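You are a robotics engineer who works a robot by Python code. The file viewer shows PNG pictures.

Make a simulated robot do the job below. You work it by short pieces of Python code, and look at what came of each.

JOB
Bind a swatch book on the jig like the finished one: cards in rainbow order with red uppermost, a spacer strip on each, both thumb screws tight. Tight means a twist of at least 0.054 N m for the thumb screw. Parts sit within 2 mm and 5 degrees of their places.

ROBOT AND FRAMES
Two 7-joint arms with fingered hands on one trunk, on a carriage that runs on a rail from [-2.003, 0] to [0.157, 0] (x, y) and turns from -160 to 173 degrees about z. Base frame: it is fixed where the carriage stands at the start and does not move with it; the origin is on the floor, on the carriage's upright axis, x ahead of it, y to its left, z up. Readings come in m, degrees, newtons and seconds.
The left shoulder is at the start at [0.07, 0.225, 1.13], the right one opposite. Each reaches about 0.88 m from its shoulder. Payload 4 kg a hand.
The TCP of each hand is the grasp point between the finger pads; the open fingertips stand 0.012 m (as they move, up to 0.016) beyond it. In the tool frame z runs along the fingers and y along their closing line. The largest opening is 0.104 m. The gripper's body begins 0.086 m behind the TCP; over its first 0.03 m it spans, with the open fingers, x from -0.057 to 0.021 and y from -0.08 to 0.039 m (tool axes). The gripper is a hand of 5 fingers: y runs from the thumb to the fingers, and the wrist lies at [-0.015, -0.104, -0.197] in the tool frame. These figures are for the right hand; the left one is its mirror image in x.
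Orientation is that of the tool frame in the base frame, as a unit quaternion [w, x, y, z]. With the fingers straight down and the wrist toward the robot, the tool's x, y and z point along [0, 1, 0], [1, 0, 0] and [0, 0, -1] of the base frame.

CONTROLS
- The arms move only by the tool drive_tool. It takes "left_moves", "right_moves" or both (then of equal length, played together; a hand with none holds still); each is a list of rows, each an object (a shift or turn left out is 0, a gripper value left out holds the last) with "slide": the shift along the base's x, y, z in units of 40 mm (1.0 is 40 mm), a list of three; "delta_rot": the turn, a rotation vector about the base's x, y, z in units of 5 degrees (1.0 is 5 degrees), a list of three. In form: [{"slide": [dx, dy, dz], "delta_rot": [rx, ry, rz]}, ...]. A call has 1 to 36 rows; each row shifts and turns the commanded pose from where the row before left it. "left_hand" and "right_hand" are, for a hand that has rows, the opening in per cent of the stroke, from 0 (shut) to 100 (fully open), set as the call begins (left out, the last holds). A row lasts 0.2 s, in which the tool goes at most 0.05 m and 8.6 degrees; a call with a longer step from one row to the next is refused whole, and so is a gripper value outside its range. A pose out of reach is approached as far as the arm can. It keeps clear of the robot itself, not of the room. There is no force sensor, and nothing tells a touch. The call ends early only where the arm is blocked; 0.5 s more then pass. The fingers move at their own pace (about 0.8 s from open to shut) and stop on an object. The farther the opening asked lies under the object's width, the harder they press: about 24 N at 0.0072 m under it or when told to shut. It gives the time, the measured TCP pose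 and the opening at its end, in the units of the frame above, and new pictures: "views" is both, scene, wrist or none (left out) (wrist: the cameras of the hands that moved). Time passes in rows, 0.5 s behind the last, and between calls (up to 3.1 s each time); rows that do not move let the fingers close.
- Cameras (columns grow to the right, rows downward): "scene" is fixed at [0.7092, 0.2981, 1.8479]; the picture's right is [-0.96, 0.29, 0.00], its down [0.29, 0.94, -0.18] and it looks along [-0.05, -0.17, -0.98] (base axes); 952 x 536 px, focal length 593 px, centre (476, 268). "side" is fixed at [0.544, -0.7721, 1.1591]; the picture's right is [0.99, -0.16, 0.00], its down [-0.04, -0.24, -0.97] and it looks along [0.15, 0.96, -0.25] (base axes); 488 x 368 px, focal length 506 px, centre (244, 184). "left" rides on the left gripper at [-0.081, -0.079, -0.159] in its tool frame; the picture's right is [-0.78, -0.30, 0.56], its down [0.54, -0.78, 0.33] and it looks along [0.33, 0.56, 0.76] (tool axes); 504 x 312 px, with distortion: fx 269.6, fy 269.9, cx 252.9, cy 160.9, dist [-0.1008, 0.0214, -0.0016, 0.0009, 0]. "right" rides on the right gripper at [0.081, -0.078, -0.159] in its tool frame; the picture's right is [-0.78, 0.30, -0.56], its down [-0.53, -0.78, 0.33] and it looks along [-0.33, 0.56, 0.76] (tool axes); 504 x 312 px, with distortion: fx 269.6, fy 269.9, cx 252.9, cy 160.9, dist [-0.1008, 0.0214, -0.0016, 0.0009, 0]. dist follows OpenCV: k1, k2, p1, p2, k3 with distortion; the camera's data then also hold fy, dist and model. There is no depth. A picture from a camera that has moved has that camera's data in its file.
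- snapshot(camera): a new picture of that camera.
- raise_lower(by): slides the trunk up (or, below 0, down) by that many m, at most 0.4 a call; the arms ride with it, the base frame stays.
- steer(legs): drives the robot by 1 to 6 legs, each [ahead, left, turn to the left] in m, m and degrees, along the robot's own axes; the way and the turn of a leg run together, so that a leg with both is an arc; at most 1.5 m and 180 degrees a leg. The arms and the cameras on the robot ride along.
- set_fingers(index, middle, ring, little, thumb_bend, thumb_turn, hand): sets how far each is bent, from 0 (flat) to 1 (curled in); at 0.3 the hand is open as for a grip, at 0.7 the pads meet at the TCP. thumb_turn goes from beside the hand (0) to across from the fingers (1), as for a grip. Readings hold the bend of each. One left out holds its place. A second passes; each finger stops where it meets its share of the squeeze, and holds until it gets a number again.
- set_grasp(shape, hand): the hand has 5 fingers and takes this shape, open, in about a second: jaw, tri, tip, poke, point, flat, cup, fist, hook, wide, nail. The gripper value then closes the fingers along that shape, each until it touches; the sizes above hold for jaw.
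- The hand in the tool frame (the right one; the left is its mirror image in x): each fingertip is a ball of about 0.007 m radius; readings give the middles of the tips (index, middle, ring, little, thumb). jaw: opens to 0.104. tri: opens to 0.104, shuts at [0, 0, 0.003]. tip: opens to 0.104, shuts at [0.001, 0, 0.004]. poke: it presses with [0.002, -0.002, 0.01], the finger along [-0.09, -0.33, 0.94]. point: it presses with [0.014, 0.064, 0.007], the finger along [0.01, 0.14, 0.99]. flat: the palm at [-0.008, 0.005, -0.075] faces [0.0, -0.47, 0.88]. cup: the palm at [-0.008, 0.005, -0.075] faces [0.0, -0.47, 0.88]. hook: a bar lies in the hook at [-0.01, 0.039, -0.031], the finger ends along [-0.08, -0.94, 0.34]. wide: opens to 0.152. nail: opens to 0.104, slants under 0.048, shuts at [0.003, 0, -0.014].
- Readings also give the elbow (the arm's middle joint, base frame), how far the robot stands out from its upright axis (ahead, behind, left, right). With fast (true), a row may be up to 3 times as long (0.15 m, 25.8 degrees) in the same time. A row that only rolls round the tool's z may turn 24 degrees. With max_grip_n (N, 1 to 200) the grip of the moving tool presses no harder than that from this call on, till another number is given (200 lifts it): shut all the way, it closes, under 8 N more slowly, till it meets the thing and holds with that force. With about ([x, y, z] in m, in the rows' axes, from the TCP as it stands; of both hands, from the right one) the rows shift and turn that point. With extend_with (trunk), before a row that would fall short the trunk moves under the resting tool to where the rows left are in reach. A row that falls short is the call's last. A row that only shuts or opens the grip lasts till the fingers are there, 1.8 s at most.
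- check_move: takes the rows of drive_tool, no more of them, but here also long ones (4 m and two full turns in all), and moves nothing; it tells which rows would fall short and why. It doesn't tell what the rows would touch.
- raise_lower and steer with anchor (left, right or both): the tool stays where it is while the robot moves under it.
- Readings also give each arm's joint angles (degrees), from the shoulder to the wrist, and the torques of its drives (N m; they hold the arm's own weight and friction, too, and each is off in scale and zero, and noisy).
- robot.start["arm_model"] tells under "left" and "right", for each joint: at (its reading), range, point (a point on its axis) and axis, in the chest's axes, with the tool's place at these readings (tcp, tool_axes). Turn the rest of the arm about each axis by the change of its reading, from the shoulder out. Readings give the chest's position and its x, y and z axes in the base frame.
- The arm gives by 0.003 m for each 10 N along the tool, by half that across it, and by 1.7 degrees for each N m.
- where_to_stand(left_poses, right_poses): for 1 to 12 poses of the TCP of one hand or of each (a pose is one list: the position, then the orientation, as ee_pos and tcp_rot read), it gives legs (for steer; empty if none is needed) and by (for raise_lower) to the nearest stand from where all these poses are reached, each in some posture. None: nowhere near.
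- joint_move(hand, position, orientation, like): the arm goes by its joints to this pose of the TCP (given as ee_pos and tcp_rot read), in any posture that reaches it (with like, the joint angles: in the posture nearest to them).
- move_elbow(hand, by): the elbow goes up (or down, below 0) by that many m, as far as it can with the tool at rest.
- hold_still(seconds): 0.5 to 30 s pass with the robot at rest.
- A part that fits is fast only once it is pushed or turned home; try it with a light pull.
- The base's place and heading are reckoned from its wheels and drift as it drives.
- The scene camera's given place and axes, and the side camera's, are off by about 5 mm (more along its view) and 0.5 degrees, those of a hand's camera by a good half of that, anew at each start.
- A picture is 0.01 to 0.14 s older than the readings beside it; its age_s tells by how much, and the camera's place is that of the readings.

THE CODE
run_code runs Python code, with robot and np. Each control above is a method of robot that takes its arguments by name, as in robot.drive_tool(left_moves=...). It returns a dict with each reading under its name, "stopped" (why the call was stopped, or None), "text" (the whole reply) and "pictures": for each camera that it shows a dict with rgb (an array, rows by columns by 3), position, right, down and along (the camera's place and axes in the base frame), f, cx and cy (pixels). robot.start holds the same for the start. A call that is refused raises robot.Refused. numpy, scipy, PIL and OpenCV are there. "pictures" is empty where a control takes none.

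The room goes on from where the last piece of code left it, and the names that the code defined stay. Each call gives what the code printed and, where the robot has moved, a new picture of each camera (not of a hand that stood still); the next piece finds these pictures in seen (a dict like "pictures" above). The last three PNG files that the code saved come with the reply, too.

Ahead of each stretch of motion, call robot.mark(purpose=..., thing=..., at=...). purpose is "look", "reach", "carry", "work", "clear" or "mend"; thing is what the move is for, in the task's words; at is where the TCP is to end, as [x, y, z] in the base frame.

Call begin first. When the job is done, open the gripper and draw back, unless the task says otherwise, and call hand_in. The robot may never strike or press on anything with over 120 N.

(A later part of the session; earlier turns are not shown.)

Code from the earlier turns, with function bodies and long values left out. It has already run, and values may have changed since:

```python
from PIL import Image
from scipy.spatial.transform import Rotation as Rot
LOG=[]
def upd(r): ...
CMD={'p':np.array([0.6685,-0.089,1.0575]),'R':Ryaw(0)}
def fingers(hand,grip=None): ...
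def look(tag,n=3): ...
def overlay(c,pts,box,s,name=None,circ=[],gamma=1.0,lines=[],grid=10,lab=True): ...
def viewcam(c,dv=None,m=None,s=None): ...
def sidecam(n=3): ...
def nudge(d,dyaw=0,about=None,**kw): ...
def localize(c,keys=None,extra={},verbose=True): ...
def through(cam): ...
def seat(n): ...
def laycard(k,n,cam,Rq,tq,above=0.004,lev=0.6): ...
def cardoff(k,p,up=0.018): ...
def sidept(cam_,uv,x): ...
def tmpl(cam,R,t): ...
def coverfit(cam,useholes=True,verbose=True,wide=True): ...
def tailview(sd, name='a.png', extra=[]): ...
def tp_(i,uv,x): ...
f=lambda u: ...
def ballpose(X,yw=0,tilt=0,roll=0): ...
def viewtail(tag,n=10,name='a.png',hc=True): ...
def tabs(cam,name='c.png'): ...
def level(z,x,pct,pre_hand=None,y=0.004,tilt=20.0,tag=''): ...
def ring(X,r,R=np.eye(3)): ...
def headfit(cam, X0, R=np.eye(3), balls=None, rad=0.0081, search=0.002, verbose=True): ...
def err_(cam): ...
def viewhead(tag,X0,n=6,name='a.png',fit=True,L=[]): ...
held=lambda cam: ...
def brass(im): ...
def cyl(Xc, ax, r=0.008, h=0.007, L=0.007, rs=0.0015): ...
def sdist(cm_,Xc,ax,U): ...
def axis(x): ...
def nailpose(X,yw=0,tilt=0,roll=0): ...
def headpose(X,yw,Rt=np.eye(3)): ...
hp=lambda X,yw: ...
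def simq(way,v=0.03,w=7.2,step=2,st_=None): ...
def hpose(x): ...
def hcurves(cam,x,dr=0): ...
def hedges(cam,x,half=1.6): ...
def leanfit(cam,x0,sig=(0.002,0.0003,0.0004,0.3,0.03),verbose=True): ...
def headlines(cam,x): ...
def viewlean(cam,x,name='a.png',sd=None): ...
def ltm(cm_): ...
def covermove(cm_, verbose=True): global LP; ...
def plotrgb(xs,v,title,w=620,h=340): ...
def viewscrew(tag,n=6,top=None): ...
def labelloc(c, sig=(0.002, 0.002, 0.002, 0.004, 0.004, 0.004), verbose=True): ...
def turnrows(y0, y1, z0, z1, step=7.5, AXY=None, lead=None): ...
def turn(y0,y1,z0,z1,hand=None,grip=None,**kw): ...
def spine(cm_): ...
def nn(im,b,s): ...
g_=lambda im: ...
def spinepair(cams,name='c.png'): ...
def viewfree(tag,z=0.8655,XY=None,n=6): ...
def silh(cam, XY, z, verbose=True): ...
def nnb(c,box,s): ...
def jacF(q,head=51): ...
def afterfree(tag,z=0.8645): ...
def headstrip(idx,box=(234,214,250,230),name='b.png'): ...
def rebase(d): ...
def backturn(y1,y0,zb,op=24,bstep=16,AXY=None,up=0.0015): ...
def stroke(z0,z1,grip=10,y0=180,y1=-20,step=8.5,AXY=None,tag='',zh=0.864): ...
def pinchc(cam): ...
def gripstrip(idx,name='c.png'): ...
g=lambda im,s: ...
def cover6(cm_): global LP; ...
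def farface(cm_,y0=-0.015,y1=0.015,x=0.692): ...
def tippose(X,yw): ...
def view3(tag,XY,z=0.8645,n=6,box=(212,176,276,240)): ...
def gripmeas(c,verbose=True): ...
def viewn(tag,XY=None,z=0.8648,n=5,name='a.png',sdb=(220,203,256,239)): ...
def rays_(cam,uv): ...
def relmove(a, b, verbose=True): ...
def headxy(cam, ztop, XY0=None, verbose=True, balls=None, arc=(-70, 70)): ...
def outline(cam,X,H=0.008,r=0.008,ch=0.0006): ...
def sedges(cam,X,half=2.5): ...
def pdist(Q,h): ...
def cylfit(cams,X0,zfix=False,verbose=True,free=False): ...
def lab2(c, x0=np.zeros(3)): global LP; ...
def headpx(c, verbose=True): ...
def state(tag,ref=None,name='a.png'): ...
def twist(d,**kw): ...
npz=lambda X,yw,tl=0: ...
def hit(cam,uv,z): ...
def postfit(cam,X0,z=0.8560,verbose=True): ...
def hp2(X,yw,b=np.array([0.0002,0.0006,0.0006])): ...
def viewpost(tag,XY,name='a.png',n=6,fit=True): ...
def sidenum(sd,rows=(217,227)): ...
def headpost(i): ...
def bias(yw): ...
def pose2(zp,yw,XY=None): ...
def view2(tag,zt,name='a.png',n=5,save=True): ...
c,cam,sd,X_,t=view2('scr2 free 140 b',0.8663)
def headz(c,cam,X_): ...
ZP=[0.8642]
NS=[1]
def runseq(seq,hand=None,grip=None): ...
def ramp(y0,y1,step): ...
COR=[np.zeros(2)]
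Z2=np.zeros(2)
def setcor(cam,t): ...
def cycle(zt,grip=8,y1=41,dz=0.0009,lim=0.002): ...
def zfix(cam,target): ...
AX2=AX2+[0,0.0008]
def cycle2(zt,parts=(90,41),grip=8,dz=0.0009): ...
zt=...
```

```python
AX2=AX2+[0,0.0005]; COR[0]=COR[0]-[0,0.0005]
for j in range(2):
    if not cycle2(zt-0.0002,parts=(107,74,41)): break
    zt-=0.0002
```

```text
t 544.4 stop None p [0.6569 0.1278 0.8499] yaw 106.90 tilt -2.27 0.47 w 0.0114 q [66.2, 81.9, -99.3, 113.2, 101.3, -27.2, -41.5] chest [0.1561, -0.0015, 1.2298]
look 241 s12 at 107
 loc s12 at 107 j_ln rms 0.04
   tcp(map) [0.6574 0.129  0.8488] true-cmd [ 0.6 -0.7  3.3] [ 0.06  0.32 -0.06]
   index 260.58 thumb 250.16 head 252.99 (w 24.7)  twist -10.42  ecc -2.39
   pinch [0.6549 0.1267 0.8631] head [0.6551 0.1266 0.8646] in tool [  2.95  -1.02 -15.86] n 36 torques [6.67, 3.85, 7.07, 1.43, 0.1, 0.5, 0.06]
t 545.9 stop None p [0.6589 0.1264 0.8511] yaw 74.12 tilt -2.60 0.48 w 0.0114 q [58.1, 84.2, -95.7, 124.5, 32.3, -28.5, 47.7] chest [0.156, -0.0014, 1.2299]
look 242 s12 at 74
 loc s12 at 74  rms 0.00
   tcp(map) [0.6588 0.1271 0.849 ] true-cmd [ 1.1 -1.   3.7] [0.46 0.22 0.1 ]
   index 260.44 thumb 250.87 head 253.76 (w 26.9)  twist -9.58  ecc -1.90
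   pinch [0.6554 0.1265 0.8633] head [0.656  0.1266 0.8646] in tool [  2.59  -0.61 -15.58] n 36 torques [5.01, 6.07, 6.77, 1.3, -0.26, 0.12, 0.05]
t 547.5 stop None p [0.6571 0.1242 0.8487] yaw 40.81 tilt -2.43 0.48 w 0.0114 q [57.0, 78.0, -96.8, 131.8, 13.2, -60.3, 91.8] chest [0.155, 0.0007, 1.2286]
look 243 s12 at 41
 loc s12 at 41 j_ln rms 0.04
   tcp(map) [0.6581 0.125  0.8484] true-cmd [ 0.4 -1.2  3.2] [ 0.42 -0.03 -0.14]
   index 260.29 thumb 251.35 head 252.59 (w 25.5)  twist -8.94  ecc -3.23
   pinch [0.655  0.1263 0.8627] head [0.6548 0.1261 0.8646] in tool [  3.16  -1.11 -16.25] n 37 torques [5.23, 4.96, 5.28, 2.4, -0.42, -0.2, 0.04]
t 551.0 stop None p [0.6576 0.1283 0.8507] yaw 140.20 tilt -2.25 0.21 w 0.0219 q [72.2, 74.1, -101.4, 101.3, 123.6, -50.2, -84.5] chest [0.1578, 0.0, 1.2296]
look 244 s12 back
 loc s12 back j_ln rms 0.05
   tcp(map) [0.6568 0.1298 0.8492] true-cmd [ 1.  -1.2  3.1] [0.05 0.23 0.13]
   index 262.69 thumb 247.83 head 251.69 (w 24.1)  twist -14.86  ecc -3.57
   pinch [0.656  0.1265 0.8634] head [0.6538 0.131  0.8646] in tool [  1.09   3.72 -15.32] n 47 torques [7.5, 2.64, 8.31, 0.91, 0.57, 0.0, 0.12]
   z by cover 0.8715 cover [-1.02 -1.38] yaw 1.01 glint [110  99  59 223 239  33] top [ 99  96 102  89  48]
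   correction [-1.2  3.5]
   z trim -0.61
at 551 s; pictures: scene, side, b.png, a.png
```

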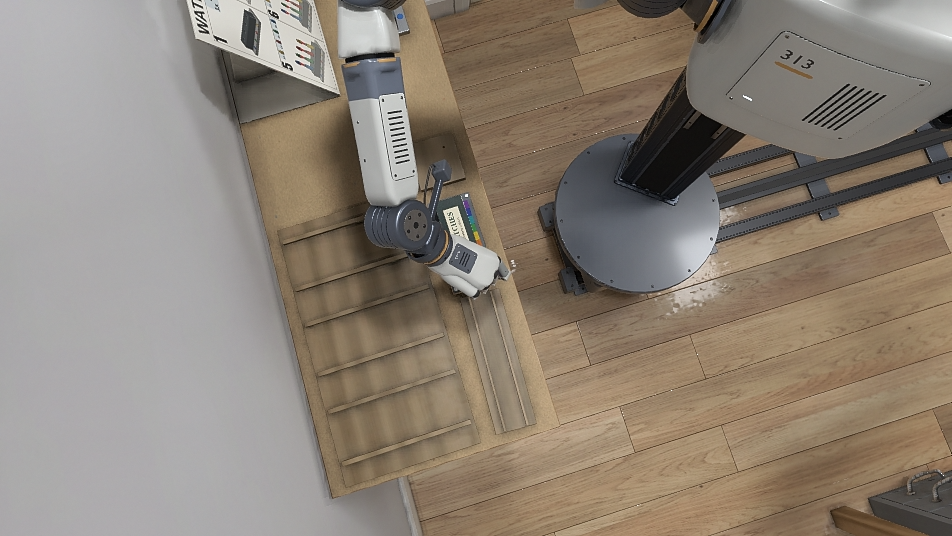

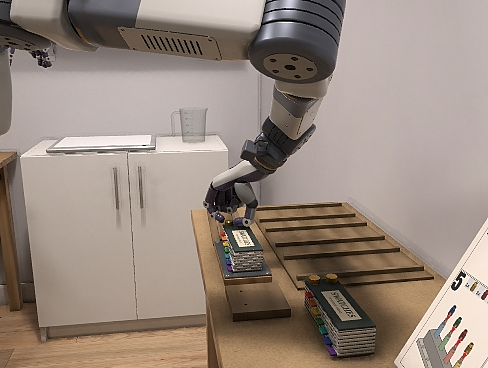

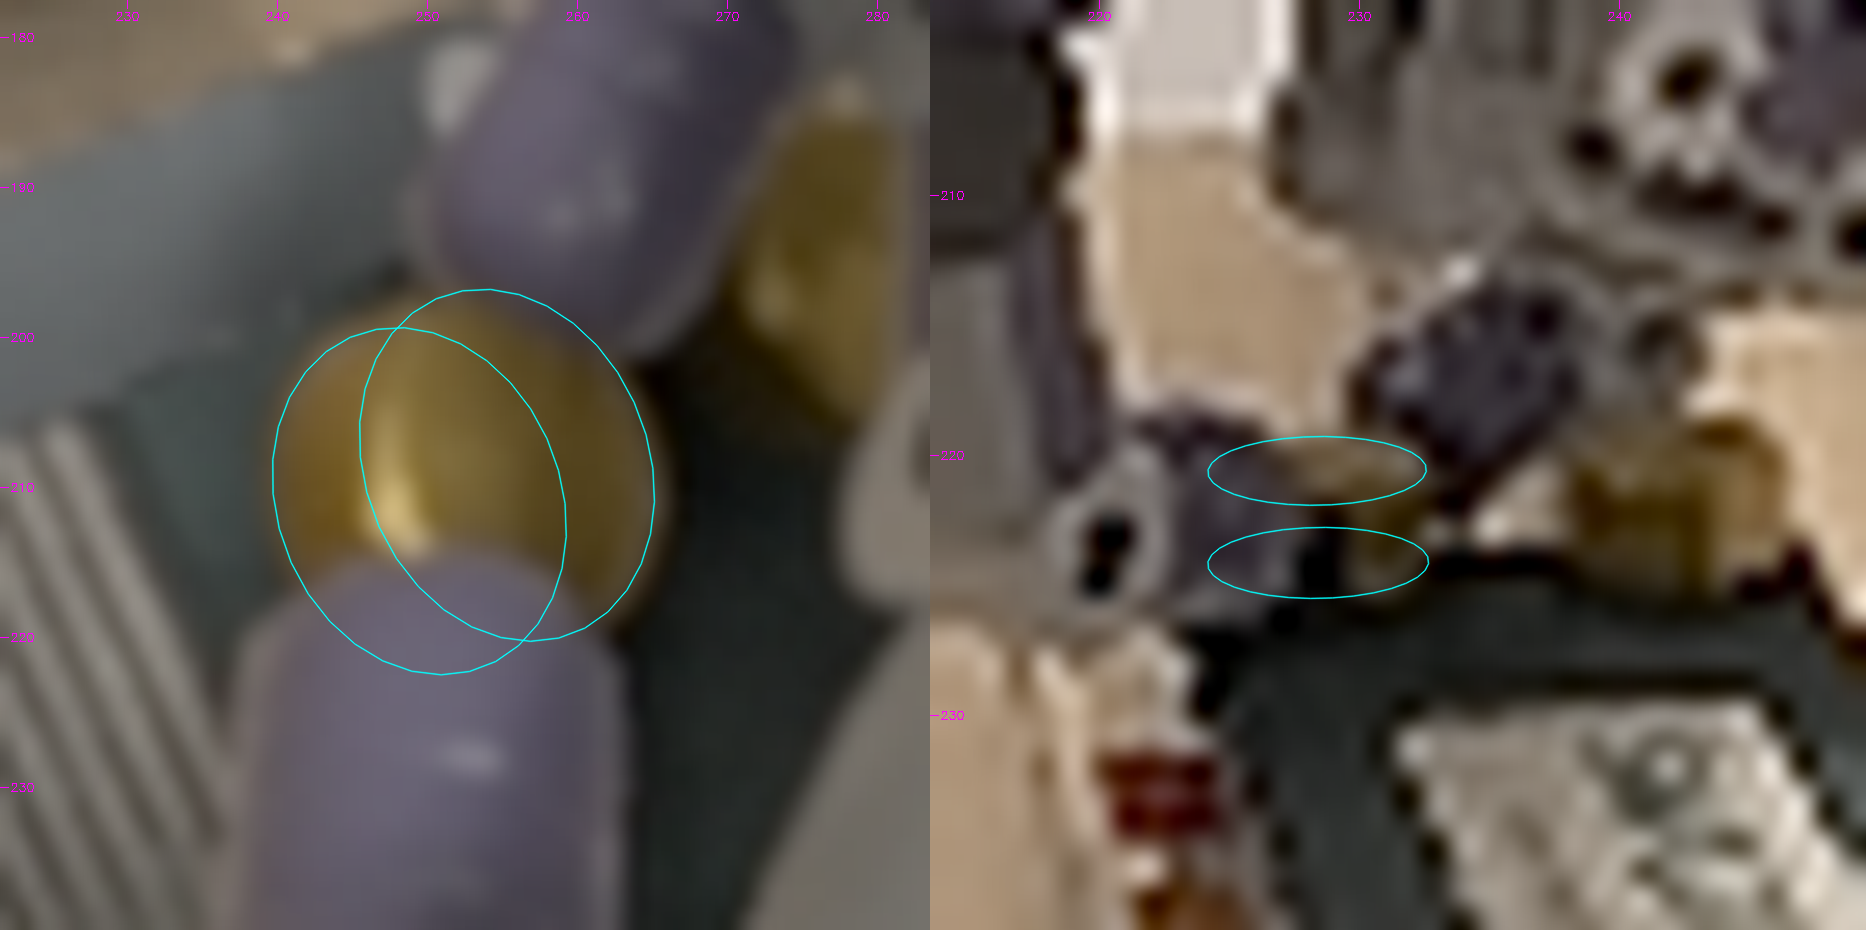

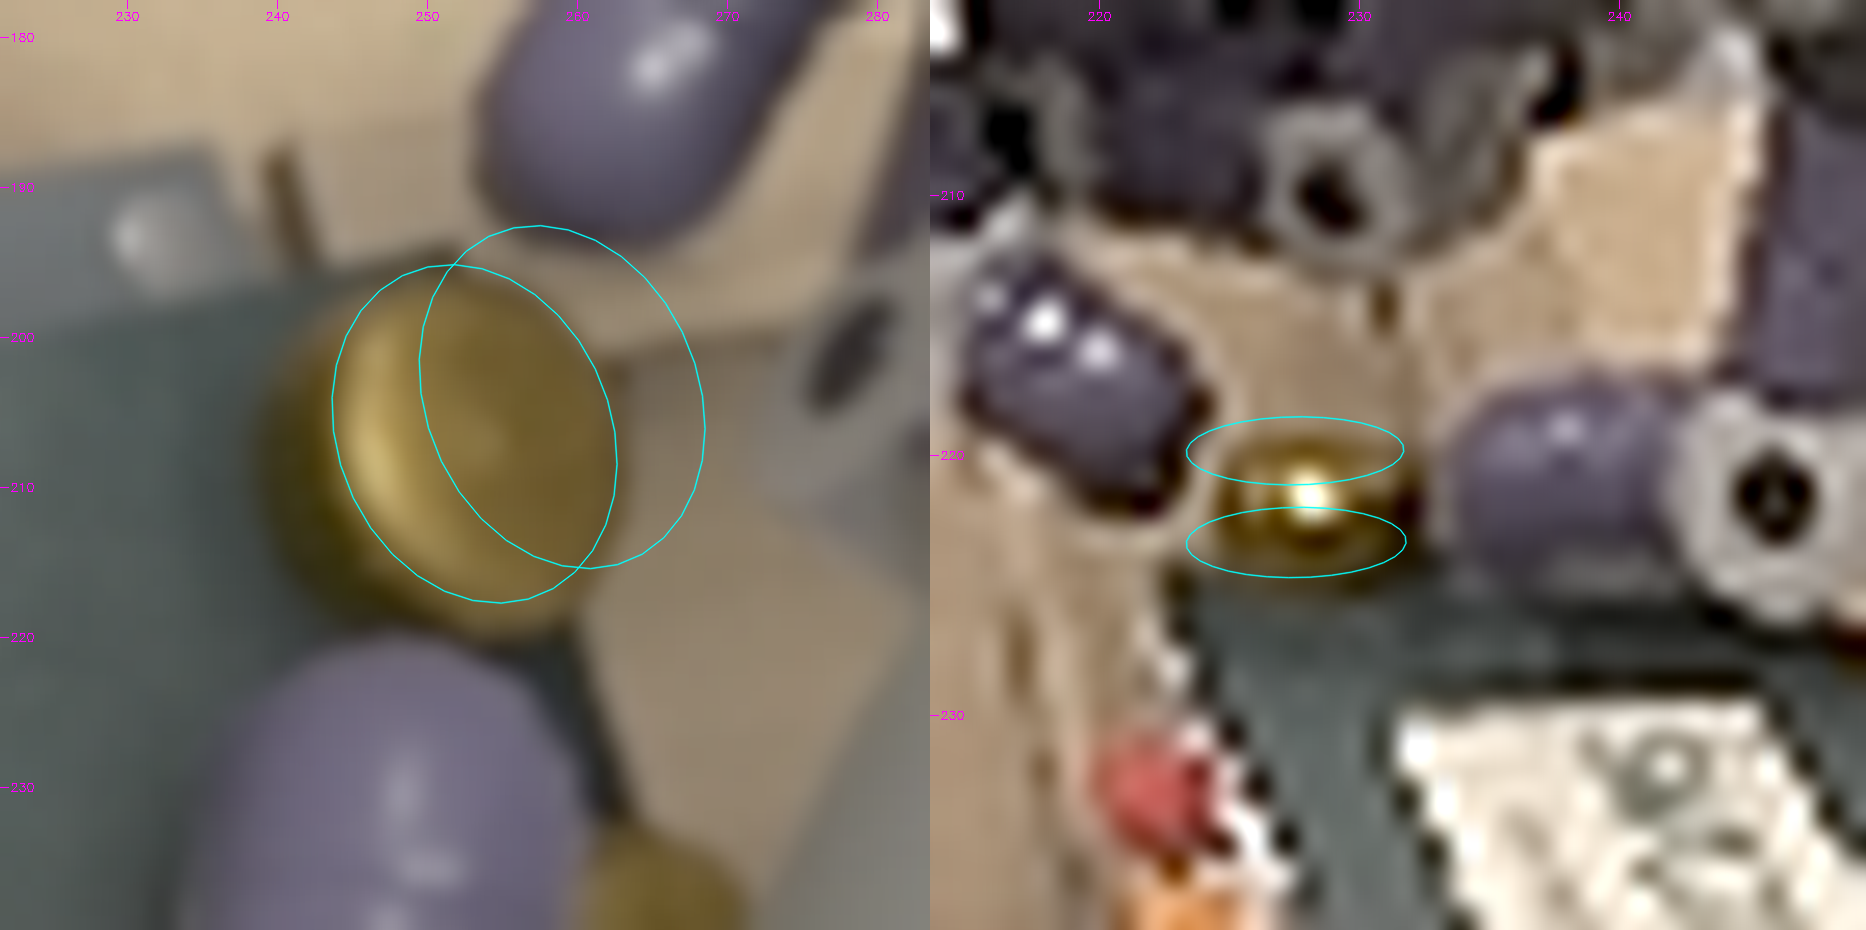

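```python
HXY=np.array([0.6549,0.1258])
def view2(tag,zt,name='a.png',n=5,save=True):
    c=look(tag,n=n); cam=localize(c); sd=sidecam(8); c['sd']=sd; pc=pinchc(cam)
    X_,E_=cylfit([cam],[HXY[0],HXY[1],zt],zfix=True,verbose=False); t=cam['tR'].T@(X_-cam['tp']); gripmeas(c)
    print('   pinch',np.round(pc,4),'head',np.round(X_,4),'in tool',np.round(1000*t,2),'n',len(E_[0]),'torques',c['r']['right_joint torques'])
    if save:
        LL=[ring(X_-[0,0,0.0006],0.0079),ring(X_-[0,0,0.0076],0.008)]
        a=overlay(cam,{},(222,178,284,240),15,None,gamma=0.65,lines=LL); b=overlay(sd,{},(214,203,250,239),26,None,gamma=0.7,lines=LL,lab=False); Image.fromarray(np.hstack([a[:930],b[:930]])).save(name)
    return c,cam,sd,X_,t
k=viewcam(LOG[-1]); X_,_=cylfit([k],[HXY[0],HXY[1],0.8646],zfix=True,verbose=False); t=k['tR'].T@(X_-k['tp']); print(np.round(X_,4),np.round(1000*t,2)); headz(LOG[-1],k,X_); setcor(k,t)
zt=0.8646
if np.linalg.norm(COR[0])<0.002:
    ok=cycle2(zt-0.0002,parts=(107,74,41)); zt-=0.0002
```

```text
[0.6551 0.126  0.8646] [  4.09  -0.47 -15.47]
   z by cover 0.8645 cover [-1.02 -1.38] yaw 1.01 glint [110  99  59 223 239  33] top [ 99  96 102  89  48]
   correction [-0.88 -0.69]
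t 553.0 stop None p [0.6567 0.1282 0.8492] yaw 106.79 tilt -2.25 0.36 w 0.0107 q [71.2, 82.0, -104.8, 113.6, 101.7, -26.2, -41.6] chest [0.1577, 0.0002, 1.2296]
look 245 s13 at 107
 loc s13 at 107 j_ln rms 0.03
   tcp(map) [0.6566 0.129  0.8475] true-cmd [-0.1 -0.7  2.7] [ 0.12  0.26 -0.14]
   index 260.52 thumb 250.52 head 254.08 (w 24.5)  twist -10.00  ecc -1.44
   pinch [0.6541 0.1268 0.8618] head [0.655  0.1261 0.8644] in tool [  2.49  -1.64 -16.93] n 35 torques [6.07, 3.87, 6.22, 0.64, 0.04, 0.31, 0.04]
t 554.5 stop None p [0.6581 0.1269 0.8499] yaw 74.12 tilt -2.13 0.53 w 0.0107 q [63.3, 84.2, -100.8, 124.6, 32.7, -28.6, 47.8] chest [0.1578, 0.0003, 1.2295]
look 246 s13 at 74
 loc s13 at 74  rms 0.00
   tcp(map) [0.658  0.1276 0.8479] true-cmd [ 0.4 -0.5  3.2] [0.16 0.27 0.04]
   index 260.43 thumb 250.39 head 254.43 (w 26.9)  twist -10.04  ecc -0.98
   pinch [0.6547 0.127  0.8622] head [0.6552 0.1266 0.8644] in tool [  2.57  -1.11 -16.51] n 37 torques [6.28, 4.71, 7.62, 1.56, -0.43, 0.16, 0.07]
t 555.8 stop None p [0.6571 0.1238 0.8496] yaw 40.71 tilt -1.86 0.35 w 0.0108 q [59.5, 77.6, -99.7, 131.3, 13.4, -60.0, 92.3] chest [0.1568, 0.0016, 1.2314]
look 247 s13 at 41
 loc s13 at 41 j_ln rms 0.03
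   tcp(map) [0.6584 0.1248 0.8479] true-cmd [ 0.7 -1.3  3.3] [ 0.17  0.14 -0.19]
   index 260.11 thumb 250.88 head 253.60 (w 25.9)  twist -9.23  ecc -1.90
   pinch [0.6554 0.1262 0.8622] head [0.6552 0.1258 0.8644] in tool [  2.9   -1.17 -16.52] n 35 torques [5.97, 5.28, 6.22, 2.09, -0.56, -0.16, 0.0]
t 559.2 stop None p [0.6572 0.1292 0.8502] yaw 140.20 tilt -2.20 0.11 w 0.0231 q [72.8, 73.8, -102.7, 101.2, 123.8, -49.6, -84.9] chest [0.1568, 0.0013, 1.2314]
look 248 s13 back
 loc s13 back j_ln rms 0.05
   tcp(map) [0.6565 0.1299 0.8486] true-cmd [ 0.6 -1.1  3.2] [0.03 0.15 0.12]
   index 263.19 thumb 248.61 head 251.95 (w 24.2)  twist -14.57  ecc -3.94
   pinch [0.6556 0.1266 0.8629] head [0.6551 0.126  0.8644] in tool [  3.93  -0.87 -15.8 ] n 51 torques [8.06, 2.45, 8.94, 0.14, 0.61, 0.04, 0.09]
   z by cover 0.8646 cover [-0.81 -1.6 ] yaw 0.97 glint [110 111  64 109 238  38] top [103  98 103  96  52]
   correction [-0.56 -0.75]
   z trim -0.10
at 559 s; pictures: scene, side, b.png, a.png
```

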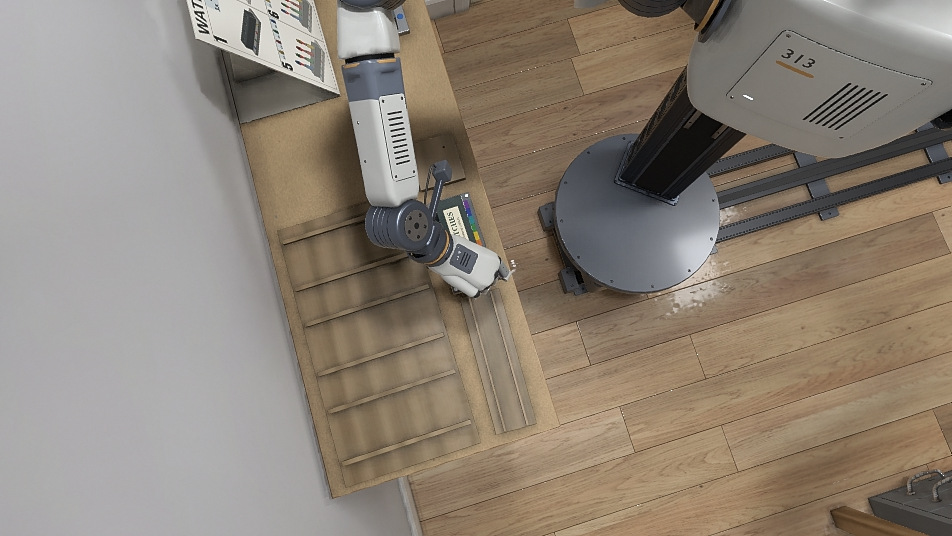

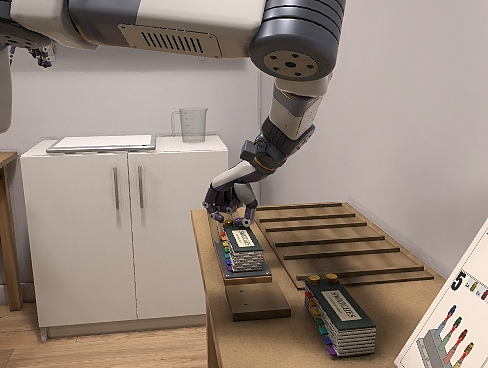

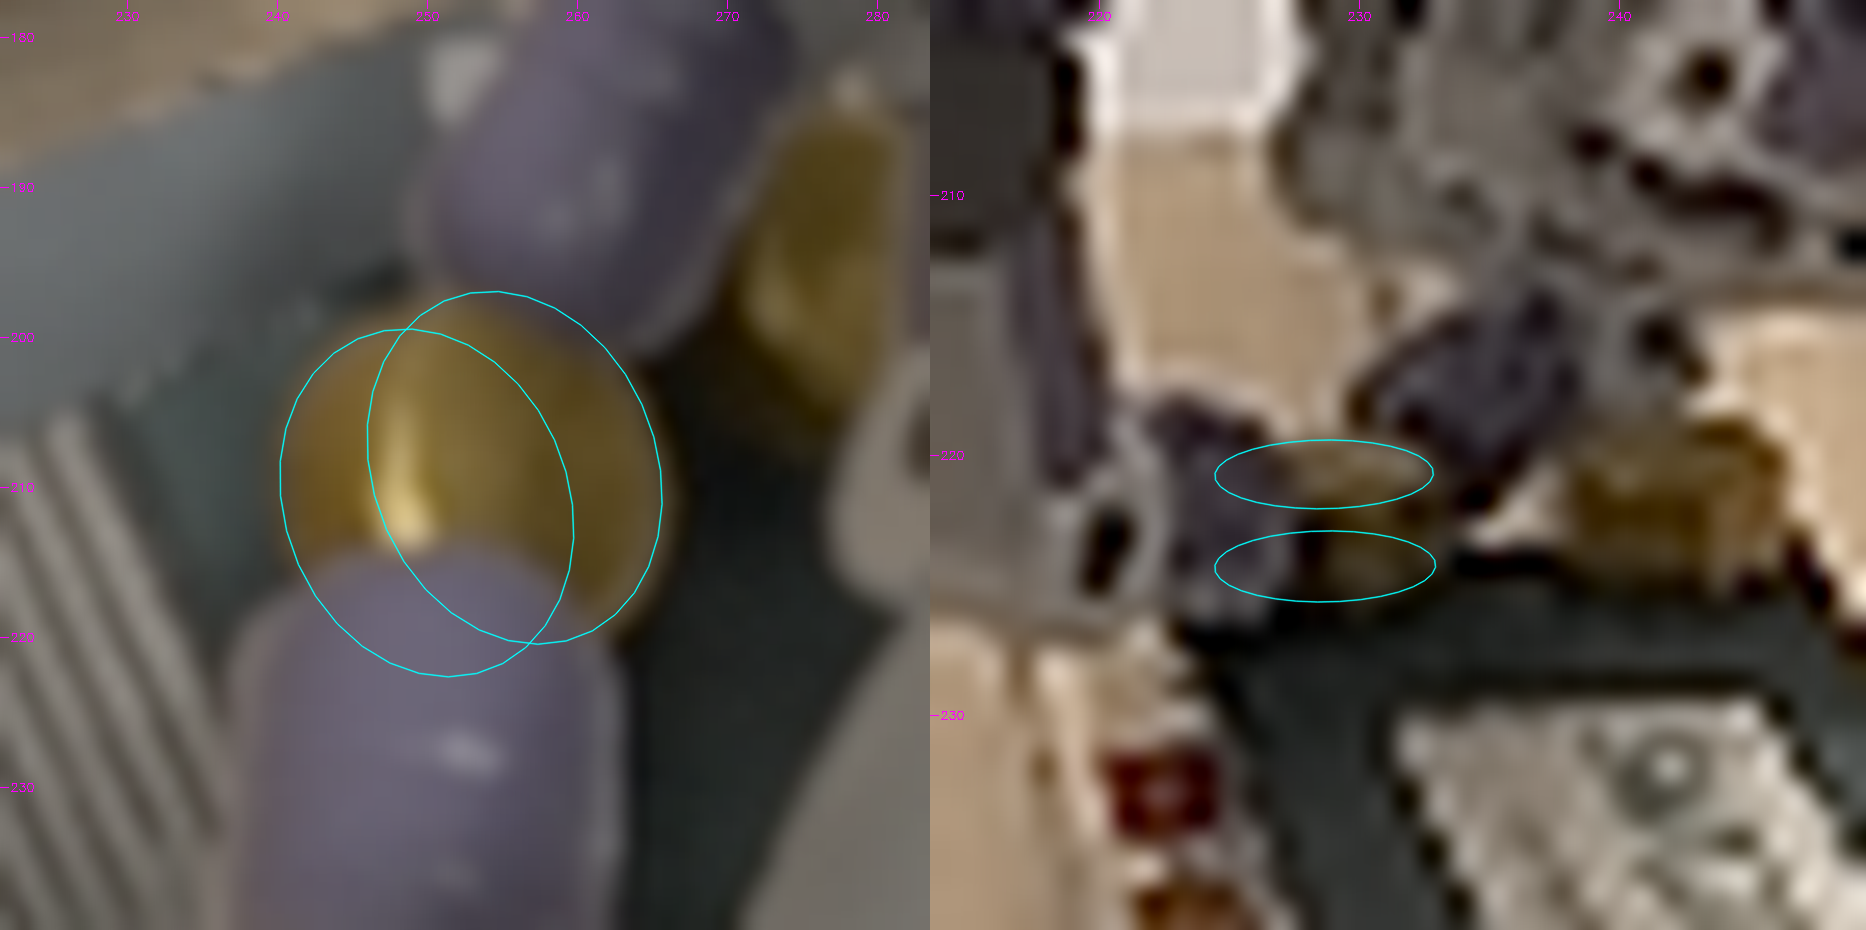

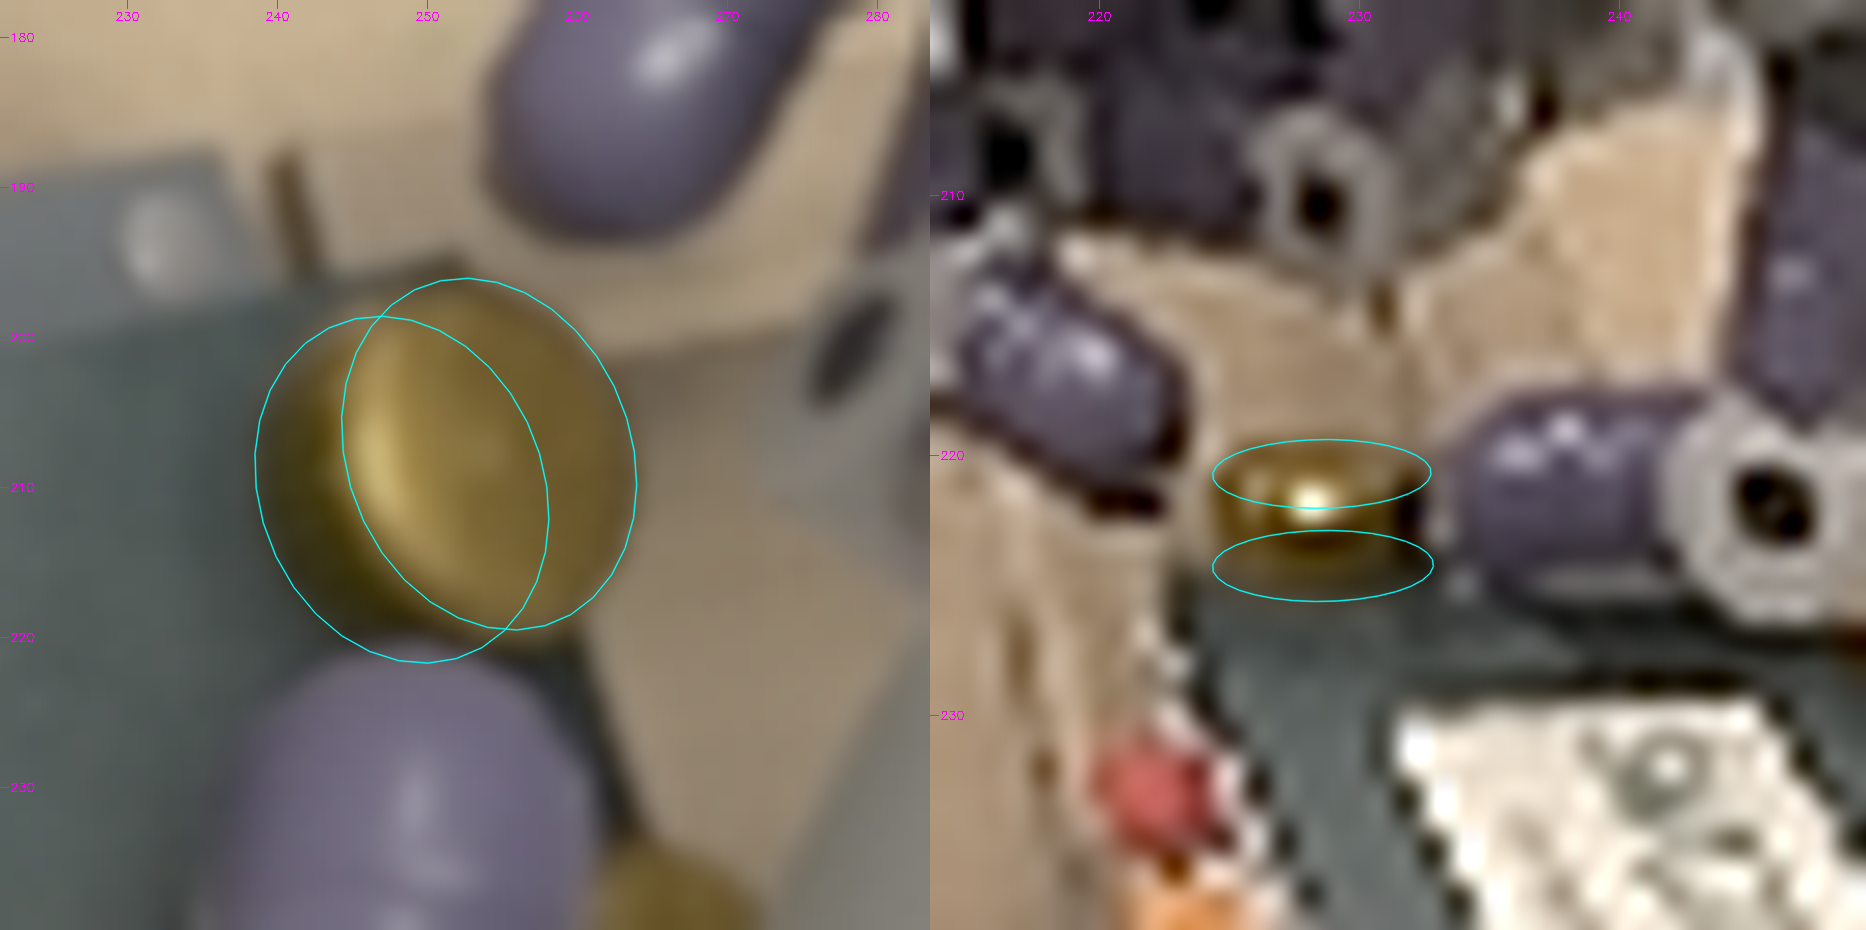

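```python
ok=cycle2(0.8642,parts=(107,74,41)); print(ok)
```

```text
t 561.8 stop None p [0.6569 0.1275 0.8497] yaw 107.13 tilt -2.33 0.11 w 0.0117 q [72.1, 81.7, -106.2, 113.1, 102.4, -25.9, -42.6] chest [0.1567, 0.0011, 1.2314]
look 249 s14 at 107
 loc s14 at 107  rms 0.00
   tcp(map) [0.6578 0.1285 0.8482] true-cmd [ 1.  -1.2  3.7] [0.17 0.15 0.04]
   index 260.59 thumb 251.40 head 252.96 (w 24.7)  twist -9.19  ecc -3.04
   pinch [0.6552 0.1262 0.8624] head [0.6555 0.1257 0.8642] in tool [  3.    -1.33 -16.08] n 35 torques [6.67, 4.37, 7.83, 0.71, 0.15, 0.5, 0.04]
t 563.2 stop None p [0.6588 0.1257 0.8492] yaw 73.78 tilt -2.14 0.42 w 0.0116 q [63.7, 83.9, -101.7, 124.5, 31.3, -28.8, 49.2] chest [0.1568, 0.0014, 1.2314]
look 250 s14 at 74
 loc s14 at 74 j_ln rms 0.03
   tcp(map) [0.6585 0.1267 0.8475] true-cmd [ 0.9 -1.4  3.2] [ 0.16  0.23 -0.17]
   index 260.46 thumb 252.12 head 253.06 (w 26.0)  twist -8.33  ecc -3.23
   pinch [0.6552 0.1262 0.8618] head [0.6549 0.126  0.8642] in tool [  3.33  -1.03 -16.7 ] n 36 torques [5.63, 4.32, 7.59, 1.9, -0.3, 0.41, 0.12]
t 564.7 stop None p [0.6581 0.1247 0.8499] yaw 40.96 tilt -2.47 0.37 w 0.0116 q [60.1, 77.5, -100.8, 131.1, 12.4, -59.7, 92.8] chest [0.1564, -0.0012, 1.2326]
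look 251 s14 at 41
 loc s14 at 41 j_ln rms 0.05
   tcp(map) [0.6586 0.125  0.8478] true-cmd [ 0.9 -1.2  3.5] [ 0.42 -0.08 -0.  ]
   index 260.23 thumb 251.25 head 251.95 (w 25.8)  twist -8.99  ecc -3.79
   pinch [0.6555 0.1263 0.862 ] head [0.6548 0.1268 0.8642] in tool [  4.    -1.05 -16.48] n 35 torques [6.15, 3.92, 6.34, 1.51, -0.53, -0.11, 0.0]
t 568.2 stop None p [0.6577 0.1282 0.8496] yaw 139.79 tilt -2.25 0.22 w 0.0225 q [78.6, 73.6, -109.6, 101.4, 125.9, -48.1, -85.8] chest [0.1573, 0.0001, 1.2302]
look 252 s14 back
 loc s14 back j_ln rms 0.05
   tcp(map) [0.6561 0.129  0.8477] true-cmd [ 0.3 -2.   2.7] [-0.02  0.21 -0.11]
   index 263.01 thumb 248.42 head 254.06 (w 24.0)  twist -14.59  ecc -1.65
   pinch [0.6552 0.1258 0.862 ] head [0.655  0.1262 0.8642] in tool [  2.88  -0.38 -16.47] n 51 torques [7.67, 1.97, 8.75, -0.41, 0.74, -0.03, 0.08]
   z by cover 0.8643 cover [-1.33 -1.29] yaw 1.31 glint [114 115  64 238 252  23] top [109  99 105  91  46]
   correction [-0.15  0.28]
   z trim 0.79
True
at 568 s; pictures: scene, side, b.png, a.png
```

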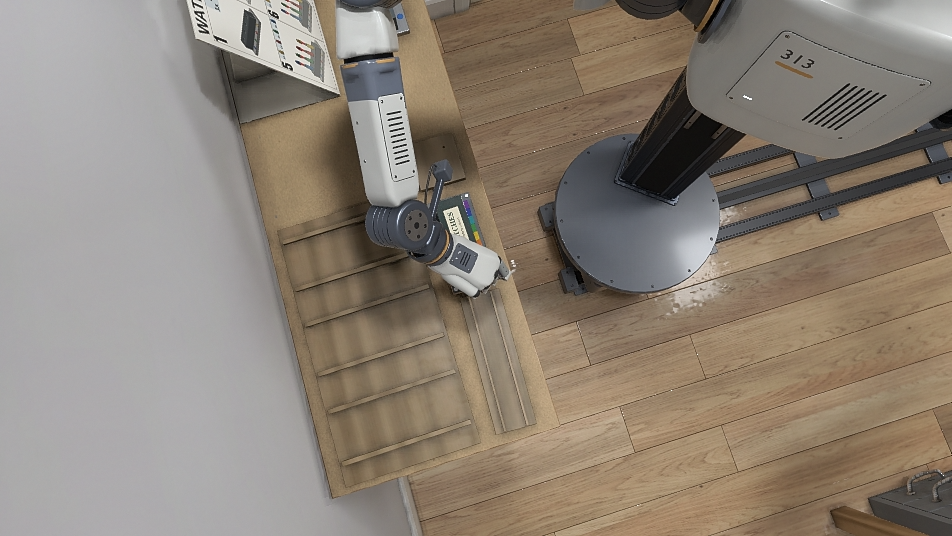

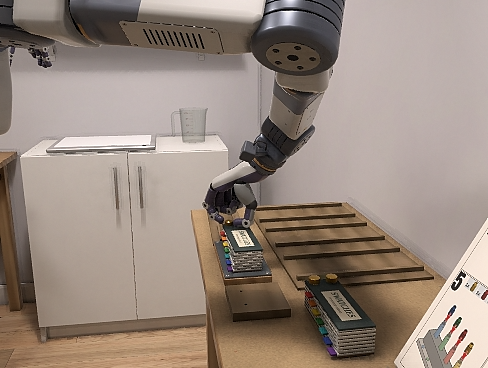

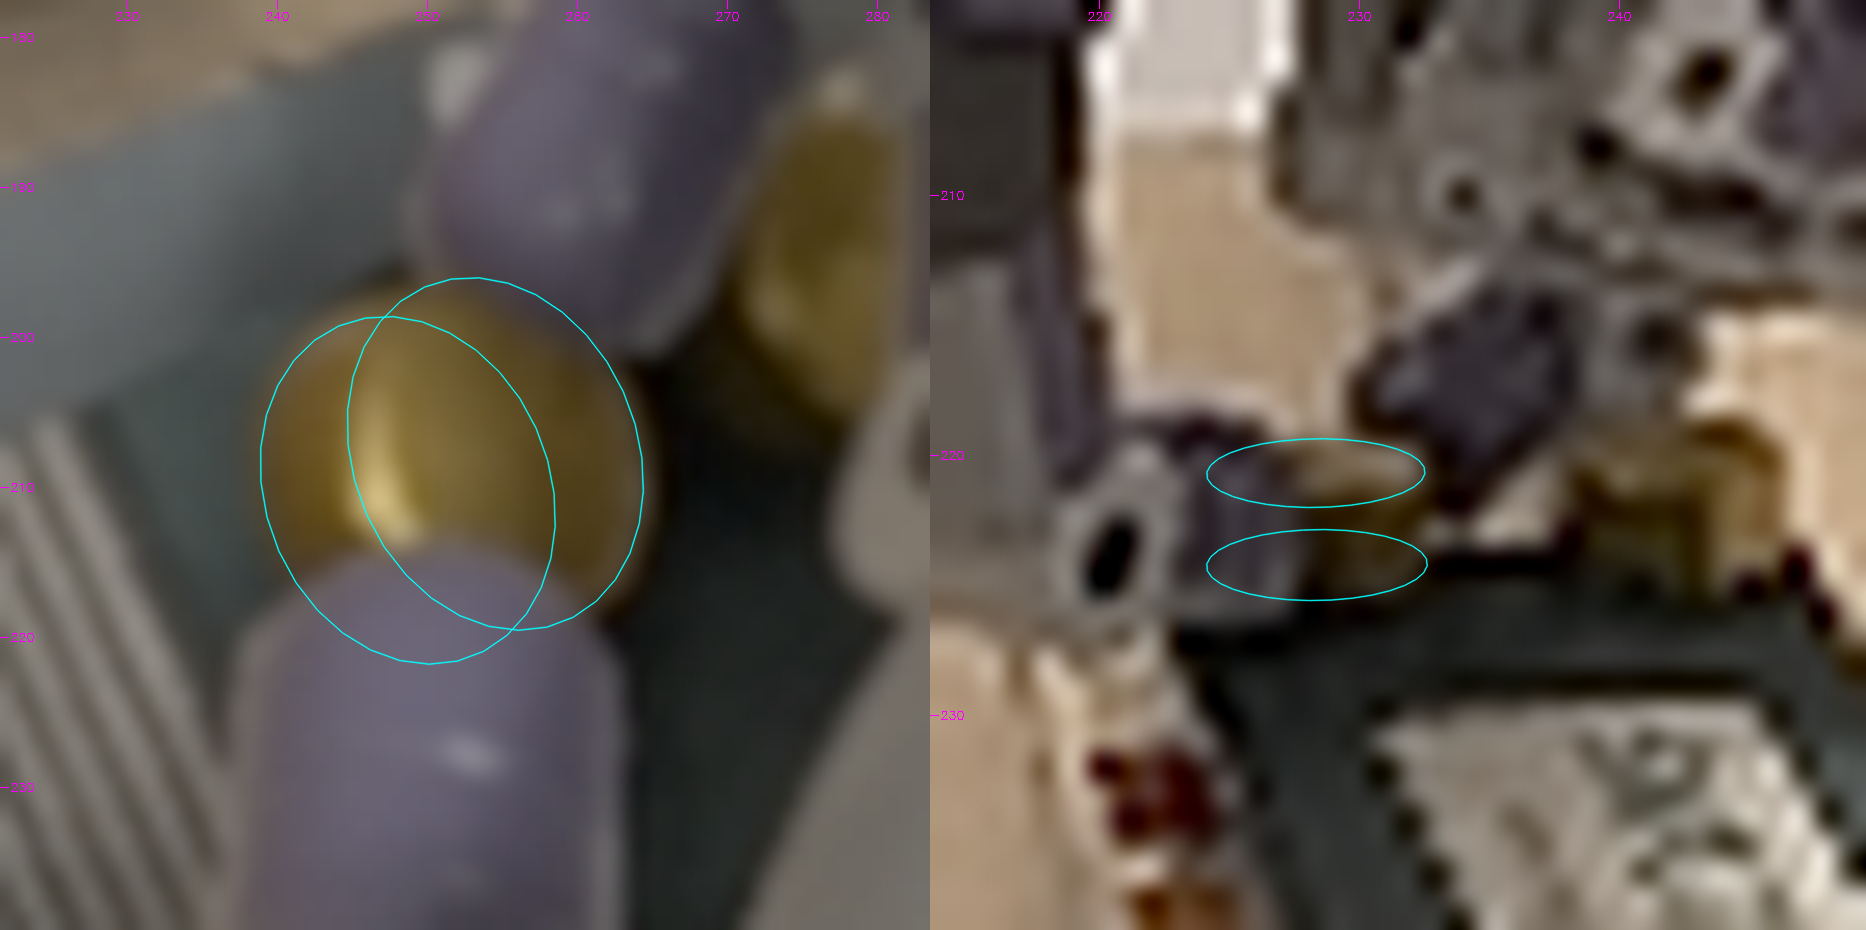

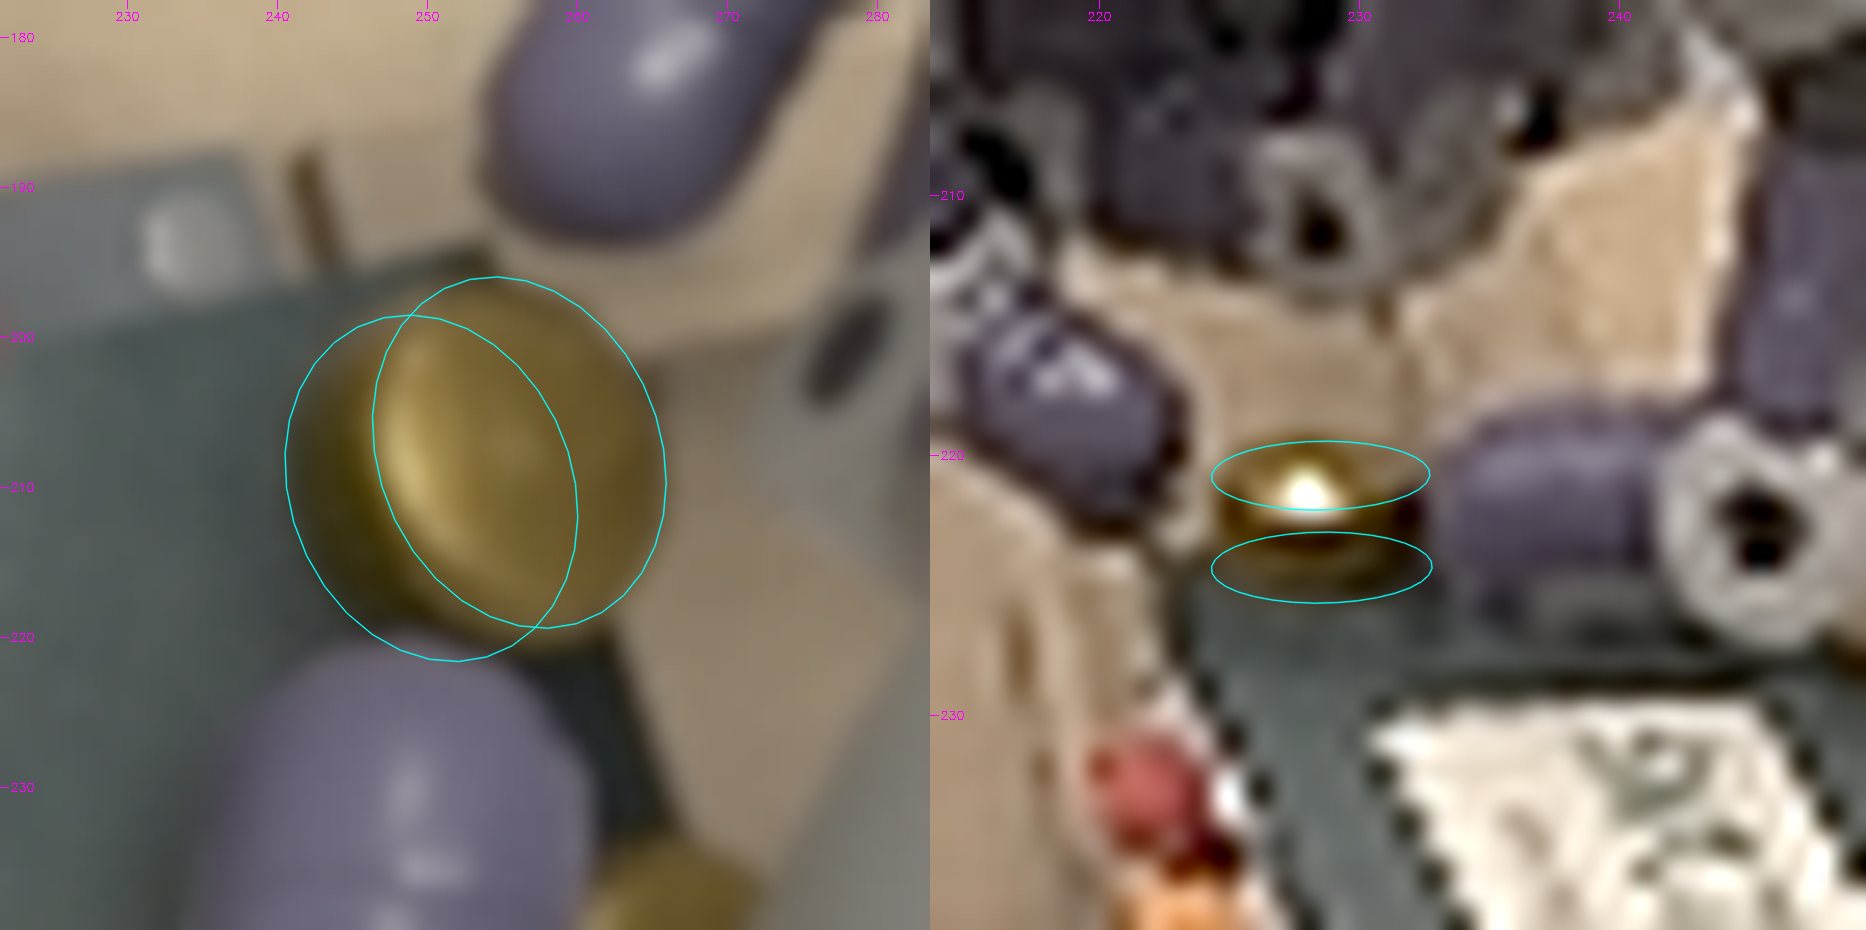

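```python
robot.mark(purpose='work',thing='thumb screw',at=[0.657,0.129,0.847])
r=fingers(0,8)
c,cam,sd,X_,t=view2('s15 light',0.8641,'b.png')
if abs(t[0]-0.003)<0.0008:
    r=nudge([0,0,-0.0026],nmin=2)
    r=fingers(0,20)
    cF,cam,sd,X_,t=view2('s15 firm',0.8641,n=8)
```

```text
t 569.5 stop None p [0.6576 0.1284 0.8499] yaw 139.79 tilt -2.15 0.27 w 0.0116 q [78.6, 73.6, -109.6, 101.4, 125.9, -48.1, -85.6] chest [0.1572, 0.0004, 1.2302]
   tips [[0.003, 0.0128, -0.0143], [-0.0074, -0.0039, -0.0524], [-0.025, -0.0069, -0.0607], [-0.0361, -0.0082, -0.0665], [0.0033, -0.0146, -0.0149]] [0.74, 0.97, 0.99, 1.0, 0.5, 1.0]
look 253 s15 light
 loc s15 light j_ln rms 0.05
   tcp(map) [0.6556 0.1291 0.8479] true-cmd [-0.2 -1.8  2.9] [-0.07  0.2  -0.14]
   index 260.93 thumb 249.83 head 253.38 (w 24.0)  twist -11.09  ecc -2.00
   pinch [0.6547 0.1259 0.8622] head [0.6552 0.1258 0.8641] in tool [  2.87  -1.29 -16.25] n 34 torques [8.56, 2.11, 7.87, 0.53, 0.46, -0.07, 0.03]
t 570.3 stop None p [0.6576 0.1287 0.8492] yaw 139.79 tilt -2.15 0.27 w 0.0115 q [78.5, 73.5, -109.6, 101.3, 125.9, -48.0, -85.7] chest [0.1569, 0.0003, 1.2303]
   rows 2 meas-cmd mm [ 1.7787 -2.2737  6.7556]
t 571.0 stop None p [0.6565 0.1291 0.8492] yaw 139.79 tilt -2.15 0.27 w 0.0107 q [78.5, 73.5, -109.6, 101.3, 125.9, -48.0, -85.7] chest [0.1569, 0.0004, 1.2302]
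   tips [[0.0019, 0.0118, -0.013], [-0.0082, -0.0033, -0.0584], [-0.0254, -0.0052, -0.065], [-0.0374, -0.0051, -0.0701], [0.0033, -0.0146, -0.0149]] [0.74, 1.0, 1.0, 1.0, 0.5, 1.0]
look 254 s15 firm
 loc s15 firm j_ln rms 0.06
   tcp(map) [0.6555 0.1298 0.8468] true-cmd [-0.3 -1.2  4.4] [-0.04  0.21 -0.16]
   index 260.52 thumb 250.27 head 253.81 (w 23.9)  twist -10.25  ecc -1.59
   pinch [0.6546 0.1265 0.8611] head [0.6552 0.126  0.8641] in tool [  3.1   -1.51 -17.31] n 34 torques [7.69, 2.05, 7.41, 0.11, 0.21, -0.05, 0.11]
at 571 s; pictures: scene, right, side, b.png, a.png
```

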